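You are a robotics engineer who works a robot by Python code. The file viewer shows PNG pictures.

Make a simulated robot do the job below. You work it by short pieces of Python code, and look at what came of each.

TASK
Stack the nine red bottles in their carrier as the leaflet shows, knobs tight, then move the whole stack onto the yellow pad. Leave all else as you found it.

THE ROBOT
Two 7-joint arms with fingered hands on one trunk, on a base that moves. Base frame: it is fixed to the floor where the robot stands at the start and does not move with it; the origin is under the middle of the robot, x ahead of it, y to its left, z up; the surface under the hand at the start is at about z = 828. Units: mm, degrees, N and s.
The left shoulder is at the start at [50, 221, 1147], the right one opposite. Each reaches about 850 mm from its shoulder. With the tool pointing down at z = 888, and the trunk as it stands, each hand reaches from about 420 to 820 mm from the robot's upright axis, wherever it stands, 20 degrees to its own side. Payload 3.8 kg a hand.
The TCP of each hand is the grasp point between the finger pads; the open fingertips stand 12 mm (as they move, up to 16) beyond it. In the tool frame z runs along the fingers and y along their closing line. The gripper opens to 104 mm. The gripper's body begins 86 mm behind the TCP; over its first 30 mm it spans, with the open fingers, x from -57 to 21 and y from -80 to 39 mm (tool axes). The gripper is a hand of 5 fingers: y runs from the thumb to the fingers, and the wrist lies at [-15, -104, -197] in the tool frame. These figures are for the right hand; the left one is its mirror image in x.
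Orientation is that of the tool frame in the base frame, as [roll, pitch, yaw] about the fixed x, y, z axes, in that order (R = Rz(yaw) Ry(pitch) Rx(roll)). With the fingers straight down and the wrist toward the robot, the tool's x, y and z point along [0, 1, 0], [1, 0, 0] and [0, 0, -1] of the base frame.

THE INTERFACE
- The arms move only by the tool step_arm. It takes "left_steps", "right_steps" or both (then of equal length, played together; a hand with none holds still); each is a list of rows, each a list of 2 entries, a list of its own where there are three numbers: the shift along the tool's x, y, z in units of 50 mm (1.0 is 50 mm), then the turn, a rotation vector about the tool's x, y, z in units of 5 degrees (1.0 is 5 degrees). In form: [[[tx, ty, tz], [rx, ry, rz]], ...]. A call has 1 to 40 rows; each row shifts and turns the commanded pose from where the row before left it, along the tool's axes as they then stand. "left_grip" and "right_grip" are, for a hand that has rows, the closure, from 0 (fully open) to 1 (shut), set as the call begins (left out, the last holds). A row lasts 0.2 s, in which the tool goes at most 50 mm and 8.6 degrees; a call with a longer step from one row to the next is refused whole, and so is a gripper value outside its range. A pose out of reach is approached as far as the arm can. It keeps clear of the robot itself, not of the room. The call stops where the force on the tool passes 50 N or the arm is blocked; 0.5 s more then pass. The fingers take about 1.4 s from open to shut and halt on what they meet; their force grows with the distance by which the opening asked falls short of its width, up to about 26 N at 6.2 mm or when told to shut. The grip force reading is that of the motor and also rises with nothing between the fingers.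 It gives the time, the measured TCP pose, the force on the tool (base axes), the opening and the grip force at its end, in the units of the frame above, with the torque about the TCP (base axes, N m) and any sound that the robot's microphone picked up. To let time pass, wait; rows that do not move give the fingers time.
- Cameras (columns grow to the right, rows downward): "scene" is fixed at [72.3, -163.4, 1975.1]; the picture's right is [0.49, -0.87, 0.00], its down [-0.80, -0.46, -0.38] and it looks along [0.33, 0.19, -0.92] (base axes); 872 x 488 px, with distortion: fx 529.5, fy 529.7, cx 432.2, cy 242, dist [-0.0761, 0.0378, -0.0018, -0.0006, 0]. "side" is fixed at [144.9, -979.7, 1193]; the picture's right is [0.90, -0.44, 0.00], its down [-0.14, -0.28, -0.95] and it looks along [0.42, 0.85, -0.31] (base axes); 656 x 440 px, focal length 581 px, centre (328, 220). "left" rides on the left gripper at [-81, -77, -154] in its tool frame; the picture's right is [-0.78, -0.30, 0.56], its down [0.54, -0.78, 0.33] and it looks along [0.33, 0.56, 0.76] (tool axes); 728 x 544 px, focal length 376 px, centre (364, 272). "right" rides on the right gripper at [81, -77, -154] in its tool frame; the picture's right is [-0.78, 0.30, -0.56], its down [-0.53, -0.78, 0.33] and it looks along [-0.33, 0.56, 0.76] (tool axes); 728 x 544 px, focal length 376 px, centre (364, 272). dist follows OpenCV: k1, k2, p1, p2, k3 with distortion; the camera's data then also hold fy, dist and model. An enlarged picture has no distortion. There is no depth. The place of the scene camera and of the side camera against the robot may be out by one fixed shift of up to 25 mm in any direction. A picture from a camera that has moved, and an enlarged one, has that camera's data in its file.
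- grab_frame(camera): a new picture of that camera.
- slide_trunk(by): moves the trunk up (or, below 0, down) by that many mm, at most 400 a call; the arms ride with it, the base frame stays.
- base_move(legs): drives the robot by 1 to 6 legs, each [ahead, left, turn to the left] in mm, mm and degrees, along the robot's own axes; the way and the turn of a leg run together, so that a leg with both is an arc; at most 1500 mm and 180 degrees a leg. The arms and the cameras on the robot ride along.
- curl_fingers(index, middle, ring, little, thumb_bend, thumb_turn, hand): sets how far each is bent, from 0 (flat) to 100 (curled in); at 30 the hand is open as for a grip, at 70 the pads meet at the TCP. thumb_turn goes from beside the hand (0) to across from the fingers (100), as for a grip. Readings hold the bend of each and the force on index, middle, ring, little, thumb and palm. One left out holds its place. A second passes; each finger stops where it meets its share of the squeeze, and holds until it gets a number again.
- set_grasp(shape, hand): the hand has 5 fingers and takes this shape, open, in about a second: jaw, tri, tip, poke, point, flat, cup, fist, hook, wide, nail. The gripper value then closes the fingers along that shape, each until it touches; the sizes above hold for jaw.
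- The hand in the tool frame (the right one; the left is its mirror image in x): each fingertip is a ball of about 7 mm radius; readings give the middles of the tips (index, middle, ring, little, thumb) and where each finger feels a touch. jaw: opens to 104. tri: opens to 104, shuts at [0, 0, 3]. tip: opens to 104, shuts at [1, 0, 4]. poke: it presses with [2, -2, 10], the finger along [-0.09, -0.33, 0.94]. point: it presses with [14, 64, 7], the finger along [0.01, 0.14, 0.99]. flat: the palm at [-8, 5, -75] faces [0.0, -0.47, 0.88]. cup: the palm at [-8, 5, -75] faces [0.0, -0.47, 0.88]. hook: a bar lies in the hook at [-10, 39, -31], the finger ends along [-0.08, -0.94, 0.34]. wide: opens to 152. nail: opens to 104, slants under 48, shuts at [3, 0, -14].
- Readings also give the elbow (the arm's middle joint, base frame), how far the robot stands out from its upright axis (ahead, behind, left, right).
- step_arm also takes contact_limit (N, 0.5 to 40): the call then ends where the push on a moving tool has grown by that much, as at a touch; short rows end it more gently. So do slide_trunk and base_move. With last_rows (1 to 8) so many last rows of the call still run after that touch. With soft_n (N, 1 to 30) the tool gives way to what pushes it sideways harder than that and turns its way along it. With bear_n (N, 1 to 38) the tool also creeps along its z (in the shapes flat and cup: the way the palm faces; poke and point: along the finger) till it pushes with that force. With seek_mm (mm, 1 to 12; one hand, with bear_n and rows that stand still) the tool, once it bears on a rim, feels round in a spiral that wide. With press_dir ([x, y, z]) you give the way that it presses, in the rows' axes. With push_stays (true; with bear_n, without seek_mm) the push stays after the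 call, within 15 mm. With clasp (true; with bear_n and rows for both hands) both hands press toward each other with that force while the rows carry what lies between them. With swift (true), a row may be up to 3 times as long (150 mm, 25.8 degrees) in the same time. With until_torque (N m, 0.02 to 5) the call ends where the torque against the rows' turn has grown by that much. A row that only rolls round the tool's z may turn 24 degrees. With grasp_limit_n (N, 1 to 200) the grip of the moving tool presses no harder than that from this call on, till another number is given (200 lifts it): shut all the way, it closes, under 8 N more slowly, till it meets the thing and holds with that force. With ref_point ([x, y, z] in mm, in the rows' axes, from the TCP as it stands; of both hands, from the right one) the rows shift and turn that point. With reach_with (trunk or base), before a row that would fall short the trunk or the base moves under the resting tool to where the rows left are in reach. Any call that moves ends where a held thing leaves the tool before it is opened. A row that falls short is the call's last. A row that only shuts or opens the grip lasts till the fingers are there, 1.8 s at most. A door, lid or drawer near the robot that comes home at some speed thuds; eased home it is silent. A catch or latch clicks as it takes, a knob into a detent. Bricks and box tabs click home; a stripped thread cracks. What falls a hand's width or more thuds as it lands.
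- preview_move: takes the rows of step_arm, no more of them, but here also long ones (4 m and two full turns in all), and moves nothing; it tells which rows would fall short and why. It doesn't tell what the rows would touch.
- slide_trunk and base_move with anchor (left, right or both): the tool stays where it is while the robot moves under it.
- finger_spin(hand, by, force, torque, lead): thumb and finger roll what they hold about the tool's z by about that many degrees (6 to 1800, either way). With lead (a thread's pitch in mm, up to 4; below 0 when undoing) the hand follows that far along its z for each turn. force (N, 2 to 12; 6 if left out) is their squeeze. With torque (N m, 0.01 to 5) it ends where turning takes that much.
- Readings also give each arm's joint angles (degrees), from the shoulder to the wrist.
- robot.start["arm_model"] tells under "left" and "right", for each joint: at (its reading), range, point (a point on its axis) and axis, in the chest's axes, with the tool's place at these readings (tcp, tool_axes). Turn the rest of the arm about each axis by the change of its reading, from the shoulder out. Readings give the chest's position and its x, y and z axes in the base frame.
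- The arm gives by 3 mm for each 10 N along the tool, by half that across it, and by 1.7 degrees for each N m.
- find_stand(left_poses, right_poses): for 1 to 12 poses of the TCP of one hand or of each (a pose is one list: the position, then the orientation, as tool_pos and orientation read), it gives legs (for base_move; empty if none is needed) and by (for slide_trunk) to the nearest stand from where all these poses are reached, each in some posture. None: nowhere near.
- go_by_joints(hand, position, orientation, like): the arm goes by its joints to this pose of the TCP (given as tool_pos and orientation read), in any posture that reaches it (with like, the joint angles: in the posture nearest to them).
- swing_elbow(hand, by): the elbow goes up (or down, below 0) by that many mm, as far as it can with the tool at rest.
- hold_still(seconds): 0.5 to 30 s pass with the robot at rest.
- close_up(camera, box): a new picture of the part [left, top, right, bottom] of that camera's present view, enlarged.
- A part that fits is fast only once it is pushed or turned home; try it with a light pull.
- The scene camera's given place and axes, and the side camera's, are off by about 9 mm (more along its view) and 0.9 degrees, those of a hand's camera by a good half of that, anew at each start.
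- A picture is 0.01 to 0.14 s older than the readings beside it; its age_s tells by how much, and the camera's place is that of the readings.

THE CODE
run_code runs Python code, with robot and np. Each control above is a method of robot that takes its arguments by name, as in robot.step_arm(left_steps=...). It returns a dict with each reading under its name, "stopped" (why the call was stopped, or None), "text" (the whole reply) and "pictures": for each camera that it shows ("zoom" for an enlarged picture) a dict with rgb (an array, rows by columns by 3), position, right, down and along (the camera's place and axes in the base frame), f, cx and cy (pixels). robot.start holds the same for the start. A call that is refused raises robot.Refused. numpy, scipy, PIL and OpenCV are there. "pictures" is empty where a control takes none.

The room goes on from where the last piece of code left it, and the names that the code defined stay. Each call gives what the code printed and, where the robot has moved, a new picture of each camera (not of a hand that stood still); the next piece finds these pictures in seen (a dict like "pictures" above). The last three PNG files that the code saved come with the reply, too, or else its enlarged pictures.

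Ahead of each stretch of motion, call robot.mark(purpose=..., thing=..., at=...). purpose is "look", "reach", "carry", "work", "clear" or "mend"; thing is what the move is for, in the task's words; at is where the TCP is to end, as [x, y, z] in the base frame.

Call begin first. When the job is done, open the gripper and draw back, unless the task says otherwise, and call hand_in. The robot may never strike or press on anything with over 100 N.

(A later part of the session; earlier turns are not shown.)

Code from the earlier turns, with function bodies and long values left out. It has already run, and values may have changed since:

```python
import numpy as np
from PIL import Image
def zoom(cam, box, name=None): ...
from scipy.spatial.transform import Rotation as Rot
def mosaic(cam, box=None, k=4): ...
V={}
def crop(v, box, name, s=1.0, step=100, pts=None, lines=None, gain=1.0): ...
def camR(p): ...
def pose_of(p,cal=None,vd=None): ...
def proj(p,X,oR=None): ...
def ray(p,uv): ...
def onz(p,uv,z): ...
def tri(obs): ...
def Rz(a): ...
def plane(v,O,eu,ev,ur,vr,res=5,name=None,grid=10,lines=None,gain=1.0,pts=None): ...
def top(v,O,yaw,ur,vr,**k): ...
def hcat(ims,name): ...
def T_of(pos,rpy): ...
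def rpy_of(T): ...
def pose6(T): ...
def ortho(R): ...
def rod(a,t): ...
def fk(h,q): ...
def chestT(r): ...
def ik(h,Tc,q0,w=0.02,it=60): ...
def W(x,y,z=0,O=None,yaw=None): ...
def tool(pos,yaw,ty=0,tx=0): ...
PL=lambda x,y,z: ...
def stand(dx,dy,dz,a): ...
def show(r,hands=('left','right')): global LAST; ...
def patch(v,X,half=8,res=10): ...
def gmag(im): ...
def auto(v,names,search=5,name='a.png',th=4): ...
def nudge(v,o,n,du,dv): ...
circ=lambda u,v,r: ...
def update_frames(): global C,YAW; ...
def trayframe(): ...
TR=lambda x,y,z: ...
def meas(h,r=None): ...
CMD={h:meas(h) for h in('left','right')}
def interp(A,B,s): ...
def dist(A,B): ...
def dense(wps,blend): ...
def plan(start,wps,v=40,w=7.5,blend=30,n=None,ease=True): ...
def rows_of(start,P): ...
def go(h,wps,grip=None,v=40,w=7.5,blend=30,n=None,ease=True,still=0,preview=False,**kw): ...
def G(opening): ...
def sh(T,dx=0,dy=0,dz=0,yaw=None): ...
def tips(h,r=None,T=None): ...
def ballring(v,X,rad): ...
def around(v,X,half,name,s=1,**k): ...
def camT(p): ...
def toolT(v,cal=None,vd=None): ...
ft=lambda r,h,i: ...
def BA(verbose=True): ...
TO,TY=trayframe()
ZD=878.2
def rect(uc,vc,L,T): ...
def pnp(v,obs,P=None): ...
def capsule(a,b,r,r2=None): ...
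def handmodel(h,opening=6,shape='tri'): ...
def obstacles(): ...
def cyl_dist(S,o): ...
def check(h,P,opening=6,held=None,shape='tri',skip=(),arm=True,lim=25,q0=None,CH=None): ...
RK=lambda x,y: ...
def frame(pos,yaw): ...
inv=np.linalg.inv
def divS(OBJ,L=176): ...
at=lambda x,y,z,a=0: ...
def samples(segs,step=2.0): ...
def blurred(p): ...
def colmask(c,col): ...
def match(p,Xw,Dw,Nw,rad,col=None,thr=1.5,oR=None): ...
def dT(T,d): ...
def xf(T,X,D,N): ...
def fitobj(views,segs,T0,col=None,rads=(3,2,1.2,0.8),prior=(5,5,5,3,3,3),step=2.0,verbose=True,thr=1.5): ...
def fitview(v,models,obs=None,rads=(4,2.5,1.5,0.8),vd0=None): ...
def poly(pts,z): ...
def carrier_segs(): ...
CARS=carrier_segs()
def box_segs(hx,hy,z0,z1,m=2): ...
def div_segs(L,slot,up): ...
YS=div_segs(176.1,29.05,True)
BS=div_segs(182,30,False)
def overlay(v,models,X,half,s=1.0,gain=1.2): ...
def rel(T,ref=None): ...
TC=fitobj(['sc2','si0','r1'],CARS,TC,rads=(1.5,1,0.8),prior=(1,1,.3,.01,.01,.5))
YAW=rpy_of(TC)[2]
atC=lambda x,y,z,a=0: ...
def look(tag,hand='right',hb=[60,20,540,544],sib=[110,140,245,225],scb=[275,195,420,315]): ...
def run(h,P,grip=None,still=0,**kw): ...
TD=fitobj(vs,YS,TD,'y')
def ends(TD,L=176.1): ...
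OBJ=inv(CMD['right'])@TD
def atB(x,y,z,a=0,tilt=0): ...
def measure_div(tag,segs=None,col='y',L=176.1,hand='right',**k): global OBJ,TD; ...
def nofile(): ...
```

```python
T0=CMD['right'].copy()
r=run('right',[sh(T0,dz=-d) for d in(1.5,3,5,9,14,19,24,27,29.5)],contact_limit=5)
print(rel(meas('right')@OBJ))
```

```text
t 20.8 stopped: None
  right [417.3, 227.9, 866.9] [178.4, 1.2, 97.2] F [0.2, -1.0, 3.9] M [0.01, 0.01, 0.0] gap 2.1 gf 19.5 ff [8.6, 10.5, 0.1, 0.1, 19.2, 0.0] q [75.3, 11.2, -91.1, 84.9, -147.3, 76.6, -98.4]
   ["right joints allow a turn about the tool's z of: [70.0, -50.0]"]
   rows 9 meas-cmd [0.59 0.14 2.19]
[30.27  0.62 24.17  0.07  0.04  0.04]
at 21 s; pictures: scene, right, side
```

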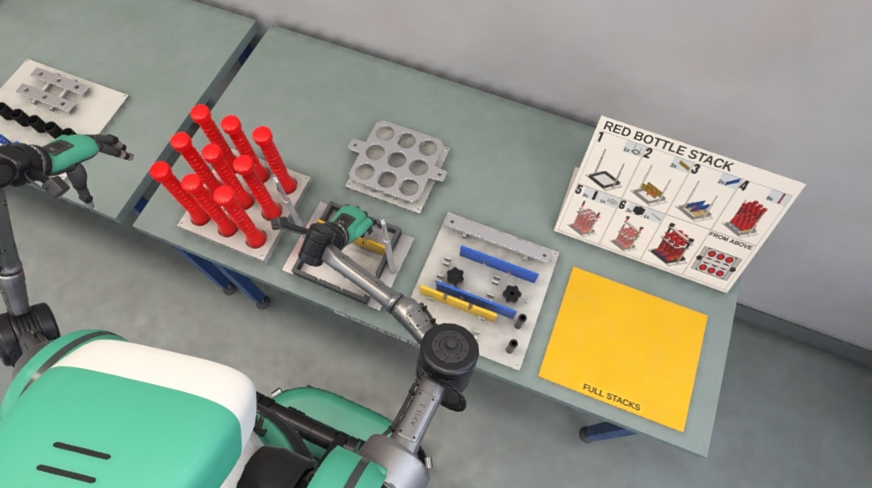

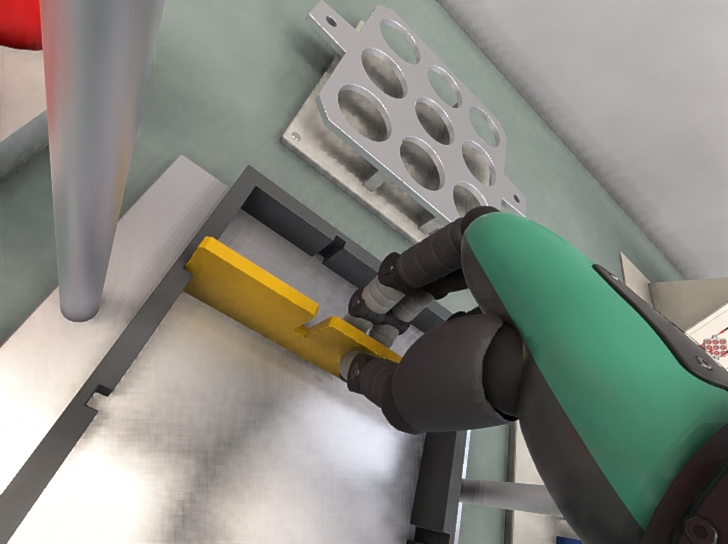

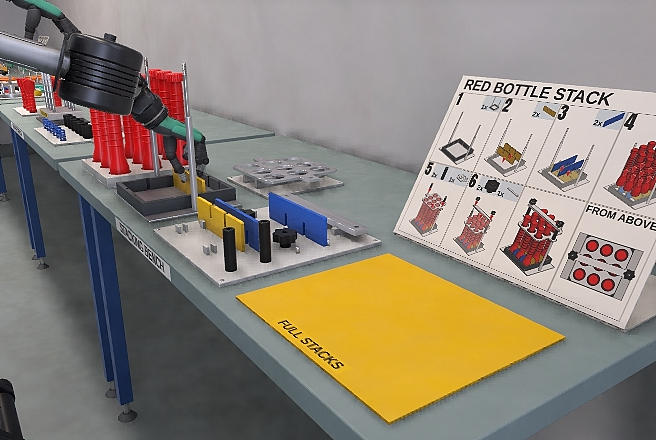

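```python
print(rel(fitobj(look('10',hb=None),YS,TC@frame([30,0,24],0),'y')))
robot.mark(purpose="clear",thing="first yellow divider",at=list(sh(CMD['right'],dz=45)[:3,3]))
r=go('right',[],grip=G(16),still=1)
Y2=tool(TR(-51.2,118.5-13,875.8),TY,0,-4)
wps=[sh(CMD['right'],dz=50),tool(W(-78,0,925),YAW,0,-4),tool(W(-78,-190,925),TY,0,-4),sh(Y2,dz=35),sh(Y2,dz=19)]
P=plan(CMD['right'],wps,32,blend=[20,45,40,12]); check('right',P,16)
robot.mark(purpose="reach",thing="second yellow divider",at=list(Y2[:3,3]))
r=go('right',wps,grip=G(14),v=32,blend=[20,45,40,12],still=1)
V['r11']=mosaic('right',[60,20,540,544],3); V['si11']=mosaic('side',[150,150,259,250],6)
o=auto('r11','bFR bNR fiFR foFR barL tNL tNR sNR knob1 sp1'.split())
```

```text
fit ['si10 n=154 med=0.11', 'sc10 n=138 med=0.10'] d [ 0.18  0.23  0.18  0.07 -0.12 -0.16]
[30.21  0.21 24.18  0.05 -0.12 -0.16]
t 23.1 stopped: None
  right [417.5, 228.1, 866.6] [178.5, 1.2, 97.3] F [-0.6, -0.5, 0.0] M [0.01, 0.02, -0.01] gap 17.0 gf 0.0 ff [0.0, 0.0, 0.1, 0.0, 0.1, 0.0] q [75.3, 11.2, -91.1, 84.9, -147.2, 76.6, -98.4]
   ["right joints allow a turn about the tool's z of: [70.0, -50.0]"]
   rows 1 meas-cmd [0.79 0.34 1.89] [-0.01  0.1   0.15]
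  check right rows 14 joint margin 12 q_end [  93.   53. -110.  122. -146.   64.  -93.] []
t 26.4 stopped: None
  right [391.1, 16.9, 895.1] [176.4, 0.0, 98.4] F [-1.0, 0.7, -0.1] M [0.03, 0.0, 0.0] gap 11.8 gf 0.1 ff [0.0, 0.1, 0.0, 0.1, 0.0, 0.0] q [76.3, 55.0, -91.8, 121.7, -148.2, 68.7, -101.9]
   ["right joints allow a turn about the tool's z of: [300.0, -50.0]"]
   rows 15 meas-cmd [ 0.64 -0.82  0.3 ] [-0.06  0.4   0.28]
at 26 s; pictures: scene, right, side, a.png
```

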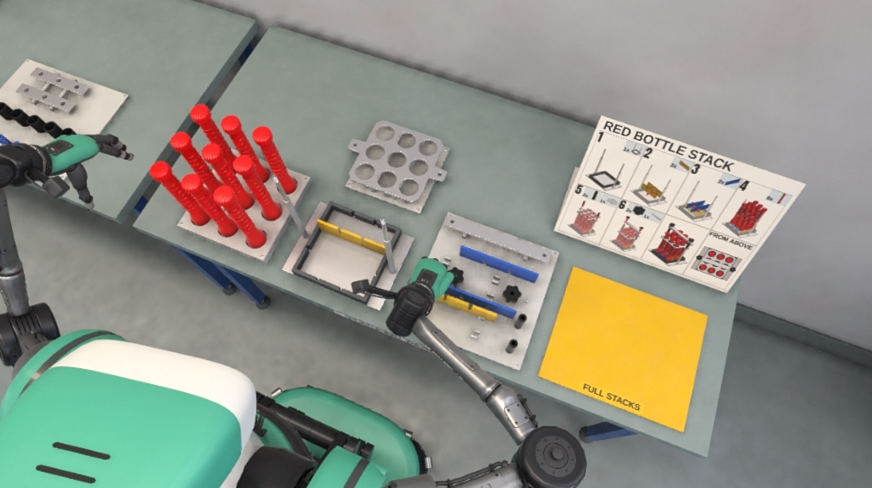

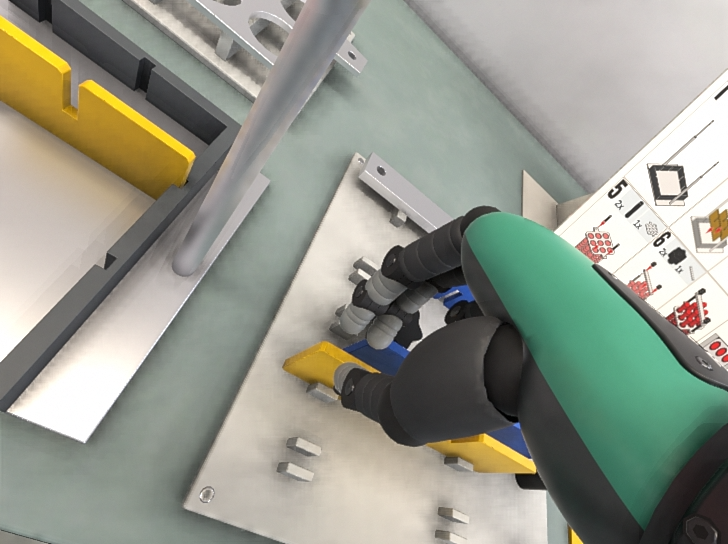

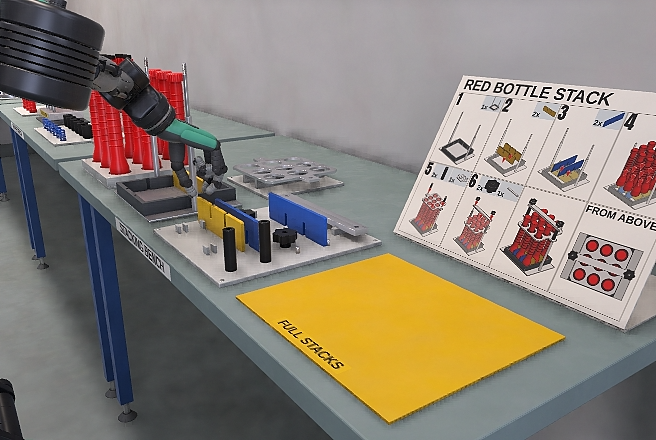

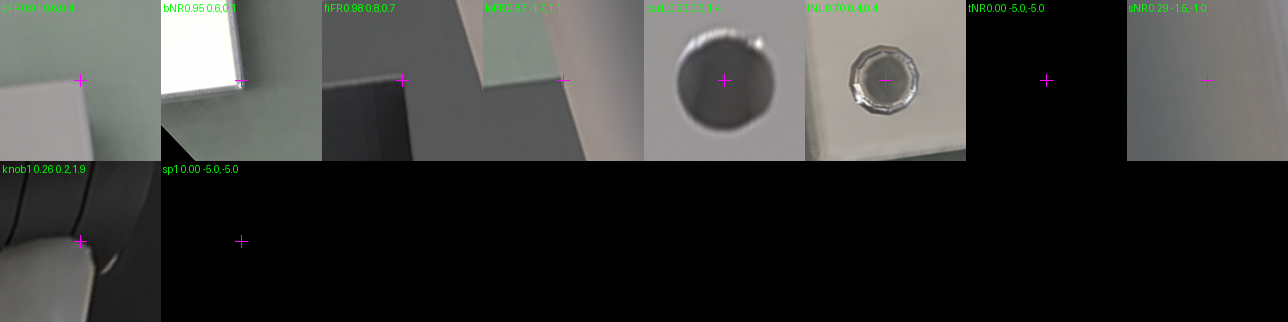

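```python
o={n:o[n] for n in 'bFR bNR fiFR barL tNL'.split()}
T=pnp('r11',o); print(T[:3,3]-CMD['right'][:3,3]); CMD['right']=T
TT=frame([*TO,0],TY)
TY2=frame(TR(-51.2,30.4,ZD),TY); TB1=frame(TR(-29.3,-2.7,ZD),TY); TB2=frame(TR(67.8,-21.5,ZD),TY)
TY2=fitobj(['r11','si11'],YS,TY2,'y',rads=(1.5,1,.8),prior=(1,1,.3,.1,.5,.5)); print(rel(TY2,TT))
TB1=fitobj(['sc0','si0','r0','r2'],BS,TB1,'b',rads=(1.5,1,.8)); TB2=fitobj(['sc2','si0','r0','r2'],BS,TB2,'b',rads=(1.5,1,.8)); print(rel(TB1,TT),rel(TB2,TT))
tp=tips('right',T=T); print((tp-TT[:3,3])@TT[:3,:3], LAST['right_fingertips'])
hcat([around('si11',T[:3,3],(130,130),None,s=3,lines=[ballring('si11',X,7) for X in tp[[0,1,4]]],gain=1.4,step=0),
 around('r11',T[:3,3],(200,200),None,s=2,lines=[ballring('r11',X,7) for X in tp[[0,1,4]]],gain=1.3,step=0)],'a.png');
```

```text
r11 vd [ 0.08  0.57  0.49 -0.01 -0.03  0.03] {'bFR': [-0.3, 0.9], 'bNR': [-0.9, 0.5], 'fiFR': [0.2, 0.0], 'barL': [0.6, -0.4], 'tNL': [0.7, -1.0]}
[-0.53 -0.44  0.26]
  fit ['r11 n=199 med=0.10', 'si11 n=306 med=0.10'] d [-0.45  0.09  0.27  0.09 -0.29 -0.06]
[-51.63  30.55 878.47   0.05  -0.3   -0.06]
  fit ['sc0 n=242 med=0.12', 'si0 n=198 med=0.15', 'r0 n=123 med=0.17', 'r2 n=103 med=0.09'] d [-0.03  0.21 -0.03  0.18 -0.24  0.2 ]
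  fit ['sc2 n=342 med=0.07', 'si0 n=356 med=0.12', 'r0 n=340 med=0.14', 'r2 n=194 med=0.09'] d [ 0.49  0.31  0.08  0.02 -0.18 -0.  ]
[-29.3   -2.49 878.17   0.14  -0.27   0.2 ] [ 68.33 -21.26 878.28  -0.01  -0.18  -0.  ]
[[-36.88 113.79 891.94]
 [-37.46  96.28 892.47]
 [-63.24  80.11 949.19]
 [-63.49  69.1  956.56]
 [-66.06 105.8  891.03]] [[8.6, 14.7, 4.1], [-8.9, 14.1, 3.5], [-24.9, -8.0, -54.8], [-35.9, -7.8, -62.2], [0.7, -14.5, 3.1]]
at 26 s; pictures: a.png
```

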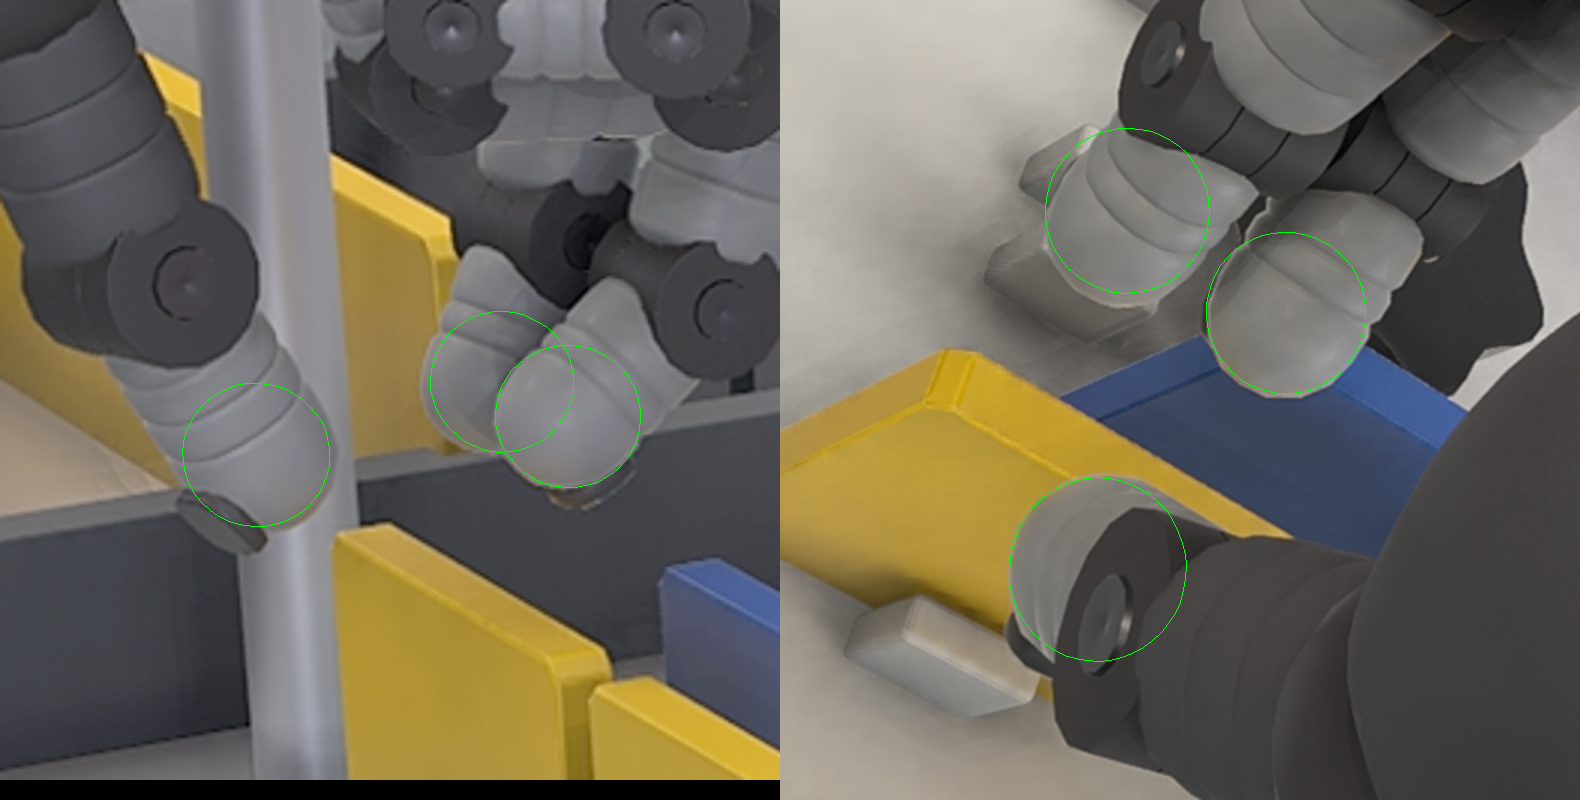

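```python
Y2=tool(TR(-51.5,106.3,875.3),TY,0,-4)
r=run('right',[sh(Y2,dz=14),sh(Y2,dz=8),sh(Y2,dz=4),sh(Y2,dz=1.5),Y2],contact_limit=3)
print(r['right_fingertips'])
if not r['stopped']:
    r=go('right',[],grip=1,still=1,grasp_limit_n=26); print(r['right_fingertips'])
V['r12']=mosaic('right',[60,20,540,544],3); V['si12']=mosaic('side',[160,160,269,260],6)
T=pnp('r12',auto('r12','bFR bNR fiFR barL tNL'.split(),name=None)); CMD['right']=T
print(rel(fitobj(['r12','si12'],BS,TB1,'b',rads=(1.5,1,.8),prior=(1,1,.3,.1,2,1)),TT))
TD=fitobj(['r12','si12'],YS,TY2,'y',rads=(1.5,1,.8),prior=(1,1,.3,.3,1,.5));print(rel(TD,TT))
print((tips('right',T=T)-TT[:3,3])@TT[:3,:3])
hcat([around('si12',T[:3,3],(160,130),None,s=3,gain=1.4,step=0),around('r12',T[:3,3],(200,200),None,s=2,gain=1.3,step=0)],'a.png');
```

```text
t 27.8 stopped: None
  right [390.5, 17.4, 874.8] [176.4, 0.0, 98.3] F [-0.2, 0.5, 0.1] M [-0.02, -0.03, 0.01] gap 11.8 gf 0.0 ff [0.0, 0.1, 0.1, 0.0, 0.0, 0.0] q [74.3, 54.0, -92.9, 120.0, -151.2, 67.2, -100.5]
   ["right joints allow a turn about the tool's z of: [300.0, -50.0]"]
   rows 5 meas-cmd [ 0.45 -1.07 -0.5 ]
[[8.6, 14.7, 4.1], [-8.9, 14.1, 3.5], [-24.9, -8.0, -54.8], [-35.9, -7.8, -62.2], [0.7, -14.5, 3.1]]
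t 28.7 stopped: None
  right [390.6, 17.6, 874.9] [176.4, 0.0, 98.3] F [0.2, 0.7, 0.0] M [0.04, -0.01, -0.03] gap 0.1 gf 26.4 ff [11.5, 4.5, 0.0, 0.0, 15.7, 0.0] q [74.2, 54.0, -92.9, 120.0, -151.2, 67.3, -100.5]
   ["right joints allow a turn about the tool's z of: [300.0, -50.0]"]
   rows 1 meas-cmd [ 0.55 -0.87 -0.4 ] [-0.06  0.4   0.18]
[[9.1, 4.4, 5.0], [-8.4, 4.5, 3.3], [-24.9, -7.3, -56.5], [-36.0, -7.7, -62.1], [-0.3, -11.0, 2.8]]
r12 vd [-0.26  0.1  -0.37 -0.02  0.03 -0.05] {'bFR': [-0.5, 1.0], 'bNR': [-1.2, 0.4], 'fiFR': [0.5, 0.2], 'barL': [0.6, -0.3], 'tNL': [0.8, -1.1]}
  fit ['r12 n=11 med=0.07', 'si12 n=201 med=0.08'] d [-0.74 -0.03  0.45 -0.14 -0.74 -0.36]
[-30.04  -2.41 878.62  -0.1   -0.98  -0.16]
  fit ['r12 n=163 med=0.12', 'si12 n=309 med=0.10'] d [-2.1  -0.49  0.08  0.42 -2.87  0.6 ]
[-53.78  30.37 878.55   0.05  -3.2    0.54]
[[-46.48 115.59 870.28]
 [-46.45  98.09 871.96]
 [-62.16  81.48 930.82]
 [-62.91  70.37 936.37]
 [-61.97 106.15 871.44]]
at 29 s; pictures: scene, right, side, a.png
```

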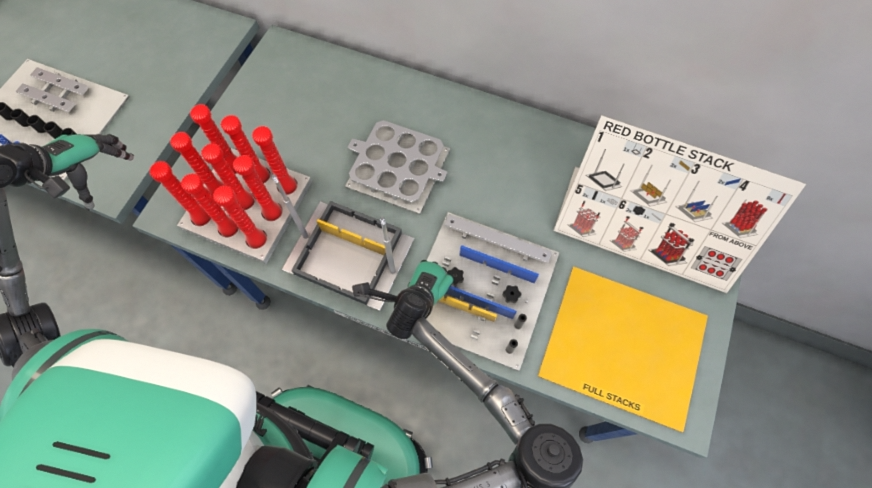

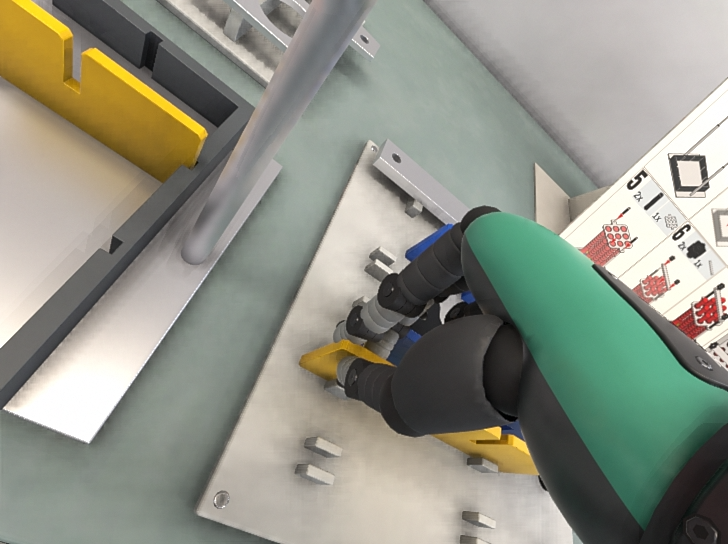

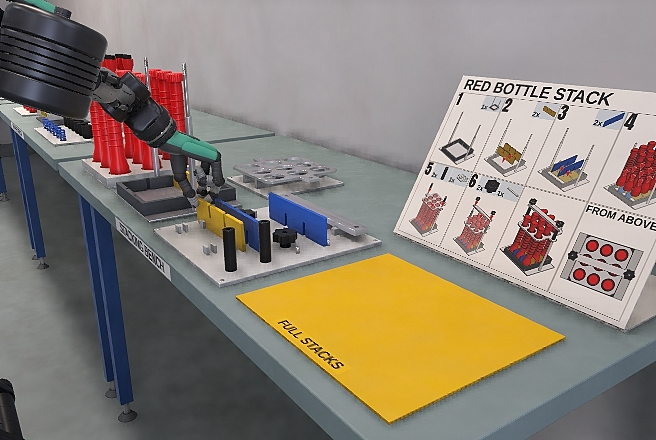

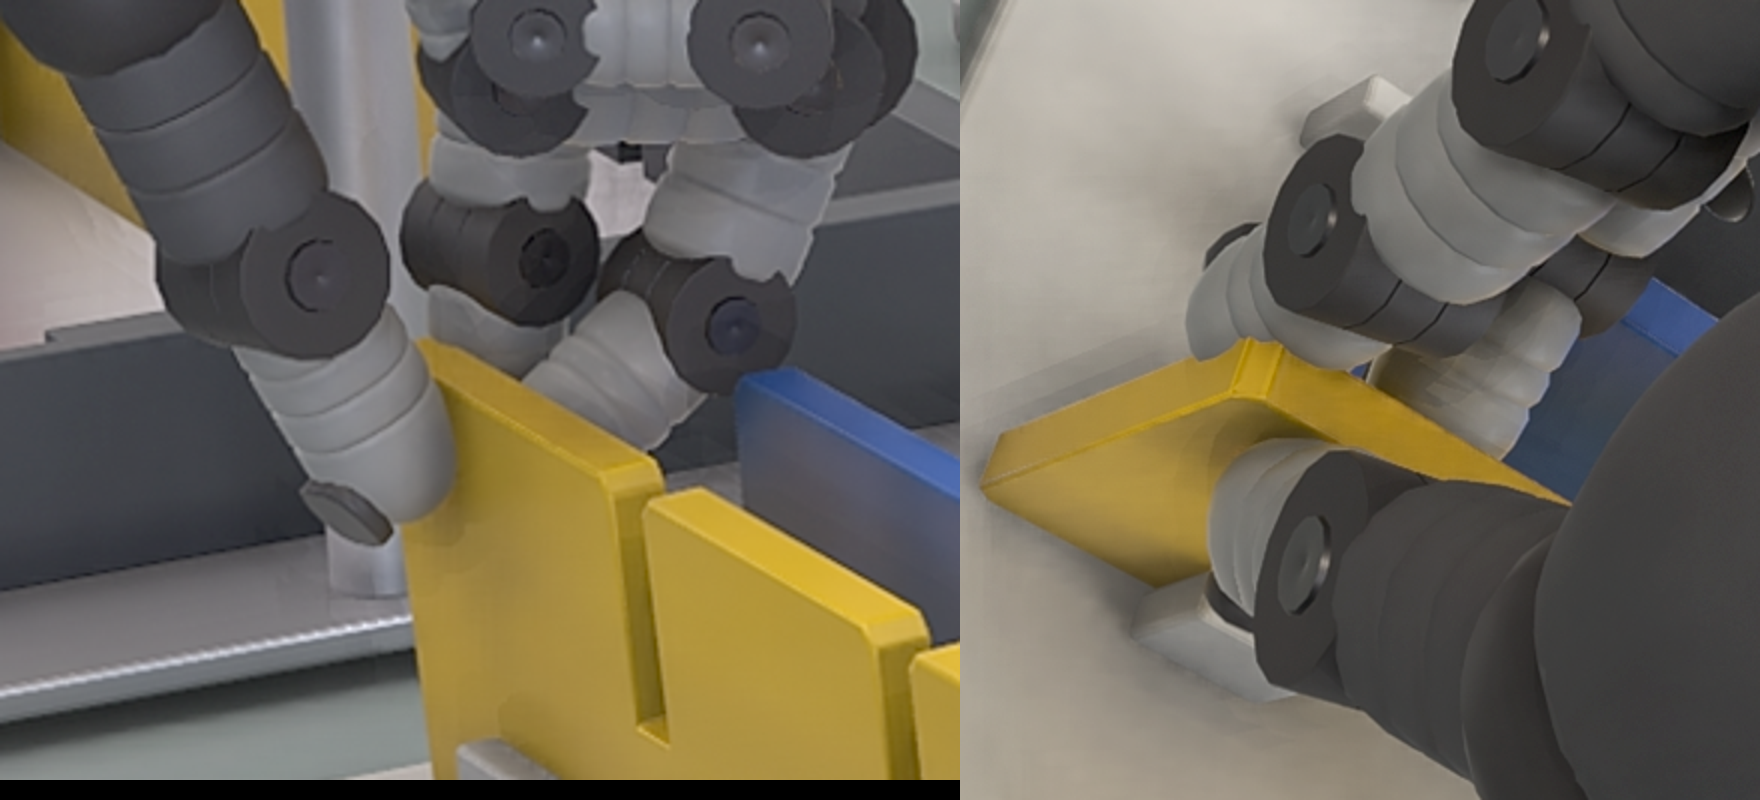

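```python
r=show(robot.hold_still(seconds=1.0),['right']); print(r['right_fingertips'],r['right_bend']); nofile()
```

```text
t 29.7 stopped: None
  right [390.3, 17.2, 874.9] [176.3, 0.0, 98.2] F [-0.8, -0.9, 0.4] M [-0.08, 0.02, -0.06] gap 0.1 gf 26.4 ff [16.7, 10.9, 0.1, 0.1, 28.4, 0.0] q [74.2, 53.9, -92.9, 120.0, -151.2, 67.4, -100.5]
[[11.5, 5.9, 4.2], [-6.4, 6.8, 3.2], [-24.9, -6.0, -64.1], [-36.2, -6.5, -70.1], [2.2, -8.1, 3.1]] [68.0, 70.0, 100.0, 100.0, 70.0, 100.0]
at 30 s; pictures: scene, side, a.png
```

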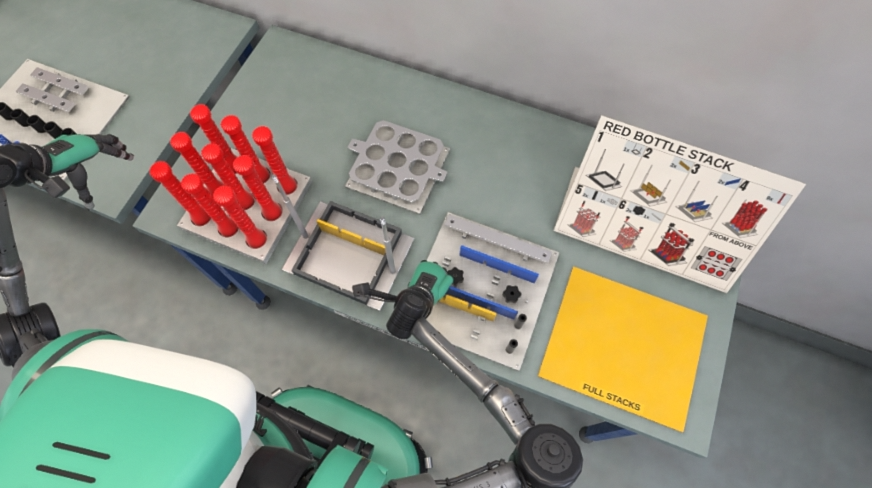

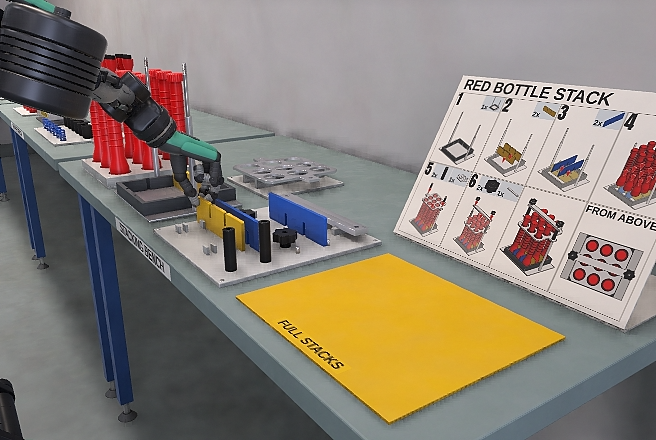

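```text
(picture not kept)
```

```python
V['r13']=mosaic('right',[60,20,540,544],3); V['si13']=mosaic('side',[160,160,269,260],6); V['sc13']=mosaic('scene',[400,260,545,340],6)
T=pnp('r13',auto('r13','bFR bNR fiFR barL tNL'.split(),name=None)); CMD['right']=T
print(rel(fitobj(['r13','si13','sc13'],BS,TB1,'b',rads=(1.5,1,.8),prior=(1,1,.3,.1,2,1)),TT))
TD=fitobj(['r13','si13','sc13'],YS,TD,'y',rads=(3,1.5,1,.8));print(rel(TD,TT))
print((tips('right',T=T)-TT[:3,3])@TT[:3,:3])
V['z']=mosaic('right',[295,300,400,390],6)
hcat([around('si13',T[:3,3],(160,130),None,s=3,gain=1.4,step=0),Image.fromarray(V['z']['rgb']).resize((900,int(900*V['z']['rgb'].shape[0]/V['z']['rgb'].shape[1])))],'a.png');
```

```text
r13 vd [-0.29  0.03 -0.5  -0.02  0.02 -0.05] {'bFR': [-0.4, 1.1], 'bNR': [-1.0, 0.5], 'fiFR': [0.5, 0.2], 'barL': [0.5, -0.4], 'tNL': [0.6, -1.2]}
  fit ['r13 n=11 med=0.15', 'si13 n=196 med=0.10', 'sc13 n=234 med=0.08'] d [ 0.05 -1.85 -0.11 -0.01 -0.21  0.28]
[-29.51  -4.32 878.06   0.1   -0.47   0.48]
  fit ['r13 n=167 med=0.09', 'si13 n=308 med=0.11', 'sc13 n=223 med=0.08'] d [ 2.33  2.43  0.4  -0.19  3.46  0.23]
[-51.13  32.44 878.95   0.39   0.25   0.77]
[[-45.36 117.67 871.12]
 [-44.51  99.77 872.18]
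 [-61.7   81.25 938.49]
 [-62.58  69.95 944.44]
 [-59.39 108.35 871.3 ]]
at 30 s; pictures: a.png
```

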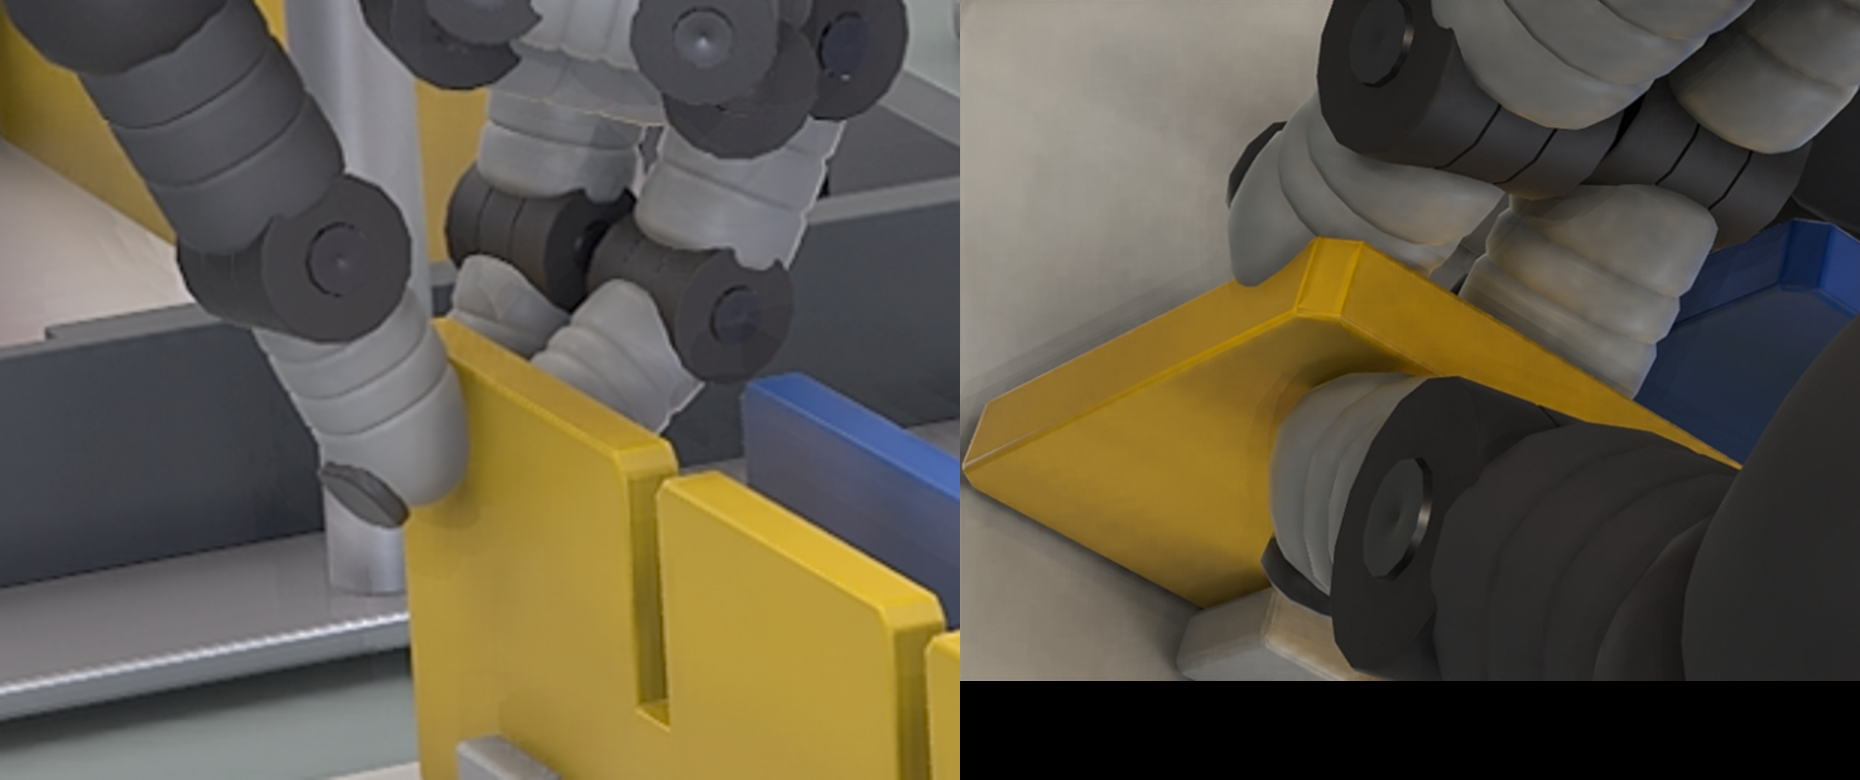

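```python
TB1=fitobj(['r13','si13','sc13'],BS,TB1,'b',rads=(3,1.5,1,.8),prior=(3,3,.3,.1,1,1))
def rot_about(T,p,rv):
    R=Rot.from_rotvec(np.radians(rv)).as_matrix(); U=T.copy(); U[:3,:3]=R@T[:3,:3]; U[:3,3]=p+R@(T[:3,3]-p); return U
T0=CMD['right'].copy(); OBJ=inv(T0)@TD
T1=sh(rot_about(T0,T0[:3,3],[0,0,-3.5]),dz=9)
robot.mark(purpose="carry",thing="second yellow divider",at=list(W(-30,76,874)))
r=go('right',[T1],n=3,still=2); print(r['right_fingertips'])
V['si14']=mosaic('side',[160,160,269,260],6); V['sc14']=mosaic('scene',[400,260,545,340],6)
TD=fitobj(['si14','sc14'],YS,sh(TD,dz=7),'y',rads=(6,4,3,1.5,1,.8));print(rel(TD,TT))
hcat([overlay('si14',[(YS,TD)],TD[:3,3]+[0,0,-15],(200,200),2),overlay('sc14',[(YS,TD)],TD[:3,3]+[0,0,-25],(300,200),1.6)],'b.png');
```

```text
fit ['r13 n=18 med=0.12', 'si13 n=193 med=0.11', 'sc13 n=267 med=0.11'] d [ 0.2  -3.09 -0.04 -0.07 -0.05  0.26]
t 30.8 stopped: None
  right [391.7, 17.7, 884.6] [176.1, -0.1, 94.5] F [0.0, 0.3, 0.2] M [0.03, 0.04, -0.05] gap 0.1 gf 26.2 ff [12.1, 13.3, 0.1, 0.0, 25.4, 0.0] q [74.6, 53.1, -91.9, 120.7, -151.1, 71.4, -97.4]
   ["right joints allow a turn about the tool's z of: [300.0, -50.0]"]
   rows 5 meas-cmd [ 1.64 -0.63  0.68] [ 0.11 -0.1  -0.19]
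[[11.5, 5.9, 4.4], [-6.0, 6.8, 3.7], [-25.3, -4.8, -64.6], [-37.7, -6.0, -69.9], [2.2, -8.1, 3.1]]
  fit ['si14 n=316 med=0.08', 'sc14 n=223 med=0.13'] d [-0.04  0.12 -2.41  3.2  -0.15 -0.33]
[-51.15  32.56 883.54   3.53  -0.39   0.44]
at 31 s; pictures: scene, right, side, b.png
```

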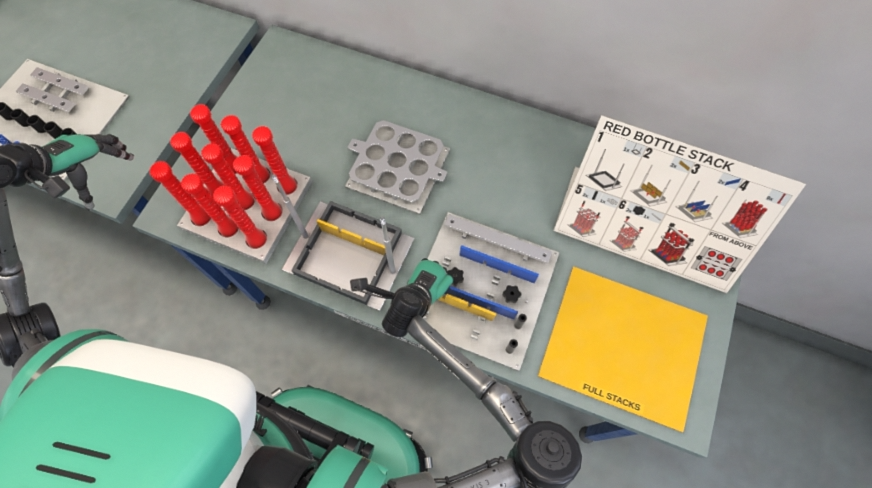

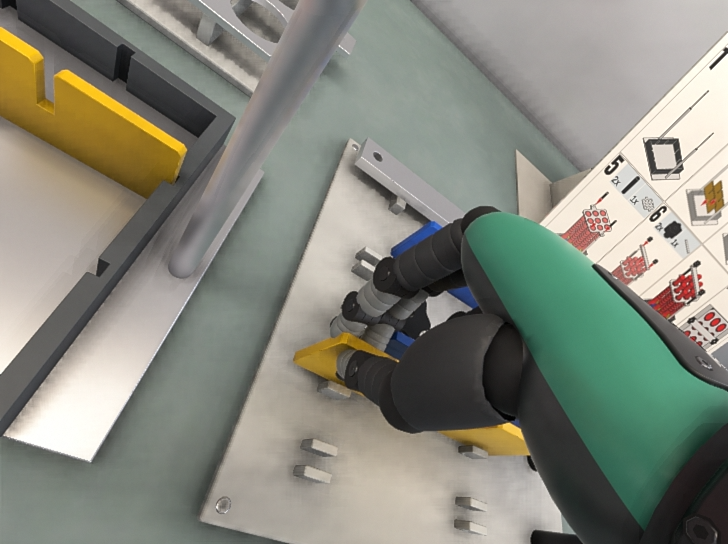

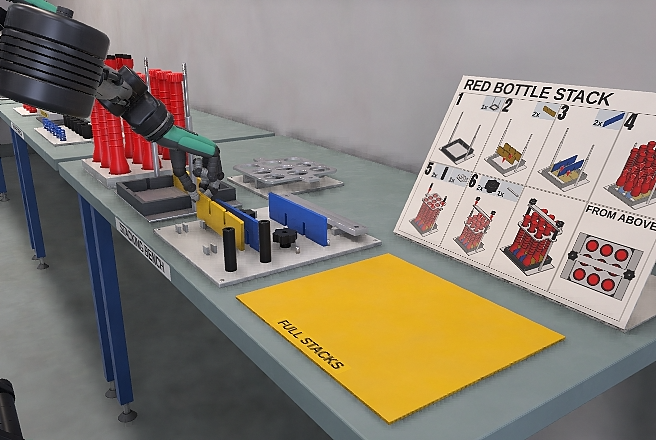

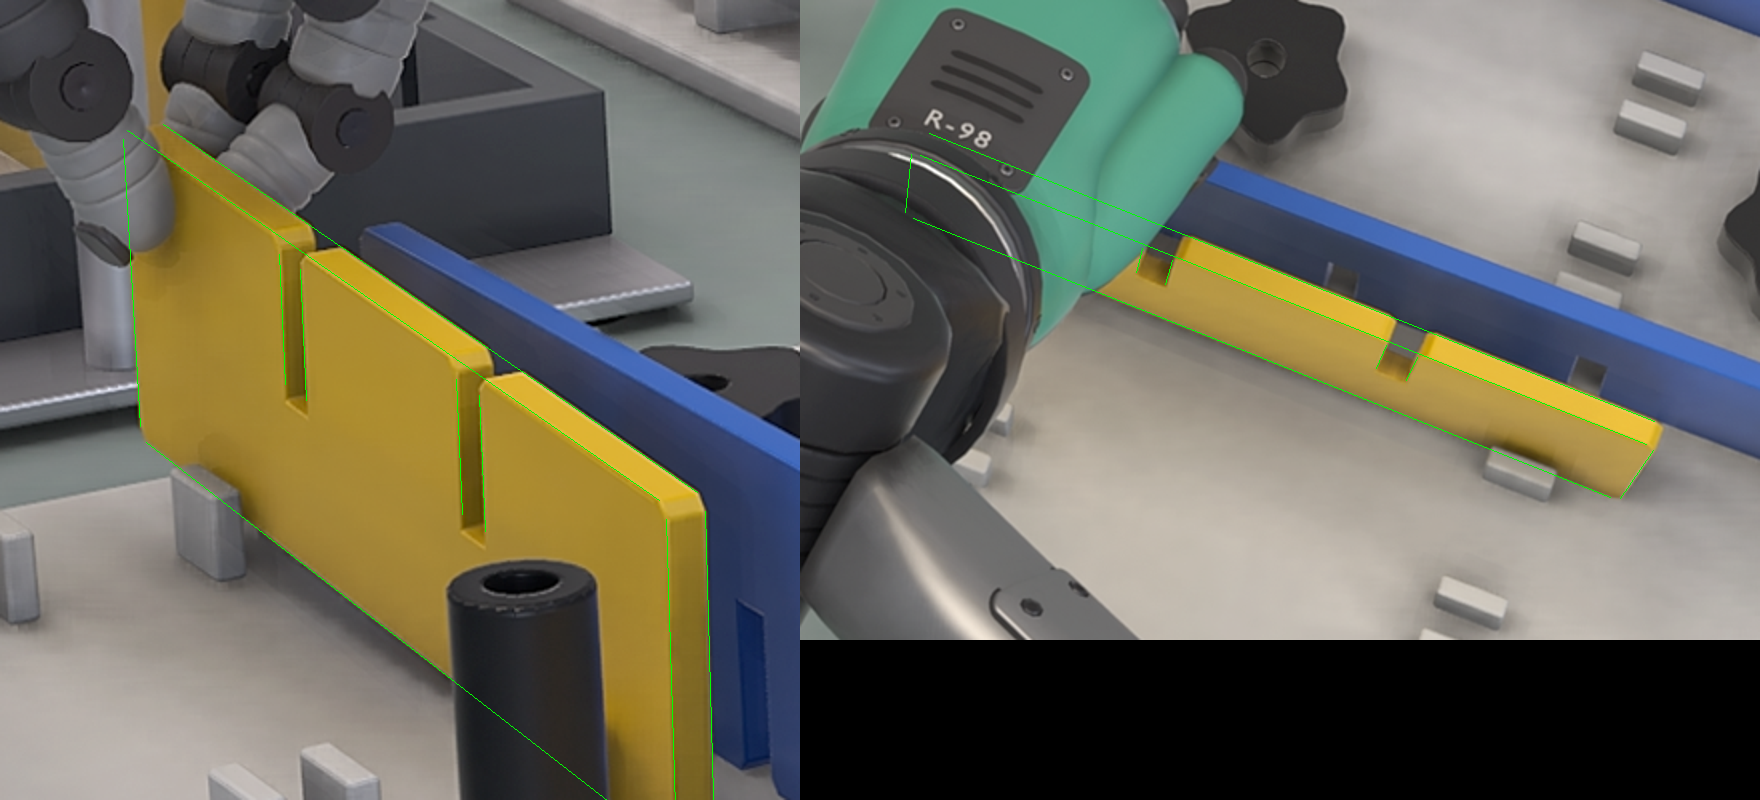

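```python
r=go('right',[sh(CMD['right'],dz=28)],n=4,still=2); print(r['right_fingertips'])
V['si15']=mosaic('side',[160,150,269,260],6); V['sc15']=mosaic('scene',[400,260,545,340],6)
best=None
g=TD@frame([0,75,-7],0)
for a in(0,3,6,9):
    Ti=sh(rot_about(TD,g[:3,3],Rz(TY)@[a,0,0]),dz=28)
    Tf=fitobj(['si15','sc15'],YS,Ti,'y',rads=(6,4,3,1.5,1,.8));print(rel(Tf,TT))
hcat([around('si15',TD[:3,3]+[0,0,5],(200,200),None,2,step=0),around('sc15',TD[:3,3]+[0,0,-5],(300,200),None,1.6,step=0)],'b.png');
```

```text
t 32.1 stopped: None
  right [391.1, 16.7, 912.2] [176.1, -0.1, 94.6] F [-0.3, -0.3, -0.4] M [0.02, -0.01, -0.01] gap 0.1 gf 25.8 ff [14.4, 11.1, 0.0, 0.0, 25.3, 0.0] q [77.0, 54.2, -89.9, 122.9, -147.2, 73.7, -99.3]
   ["right joints allow a turn about the tool's z of: [300.0, -50.0]"]
   rows 6 meas-cmd [ 1.04 -1.63  0.28] [ 0.11 -0.1  -0.09]
[[6.1, 6.2, 4.4], [-8.0, 7.6, 4.6], [-24.4, -4.4, -65.9], [-37.7, -6.0, -69.9], [0.6, -8.0, 3.0]]
  fit ['si15 n=101 med=0.25', 'sc15 n=31 med=0.17'] d [ 2.92 -1.9  -9.97  5.43 -1.13  0.55]
[-48.52  30.27 901.57   8.72  -2.34   0.87]
  fit ['si15 n=107 med=0.30', 'sc15 n=42 med=0.24'] d [ 3.31 -1.93 -7.19  2.59  0.01  0.35]
[-48.14  30.17 900.41   9.09  -0.8    0.74]
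  fit ['si15 n=171 med=0.27', 'sc15 n=39 med=0.27'] d [-2.22 -5.42 -1.35  7.72 -0.34  3.53]
[-54.12  27.67 902.31  17.07  -2.13   3.76]
  fit ['si15 n=164 med=0.27', 'sc15 n=41 med=0.35'] d [-0.78 -9.16  0.69  6.77 -0.74  5.12]
[-53.22  24.16 900.42  19.03  -2.47   5.33]
at 32 s; pictures: scene, right, side, b.png
```

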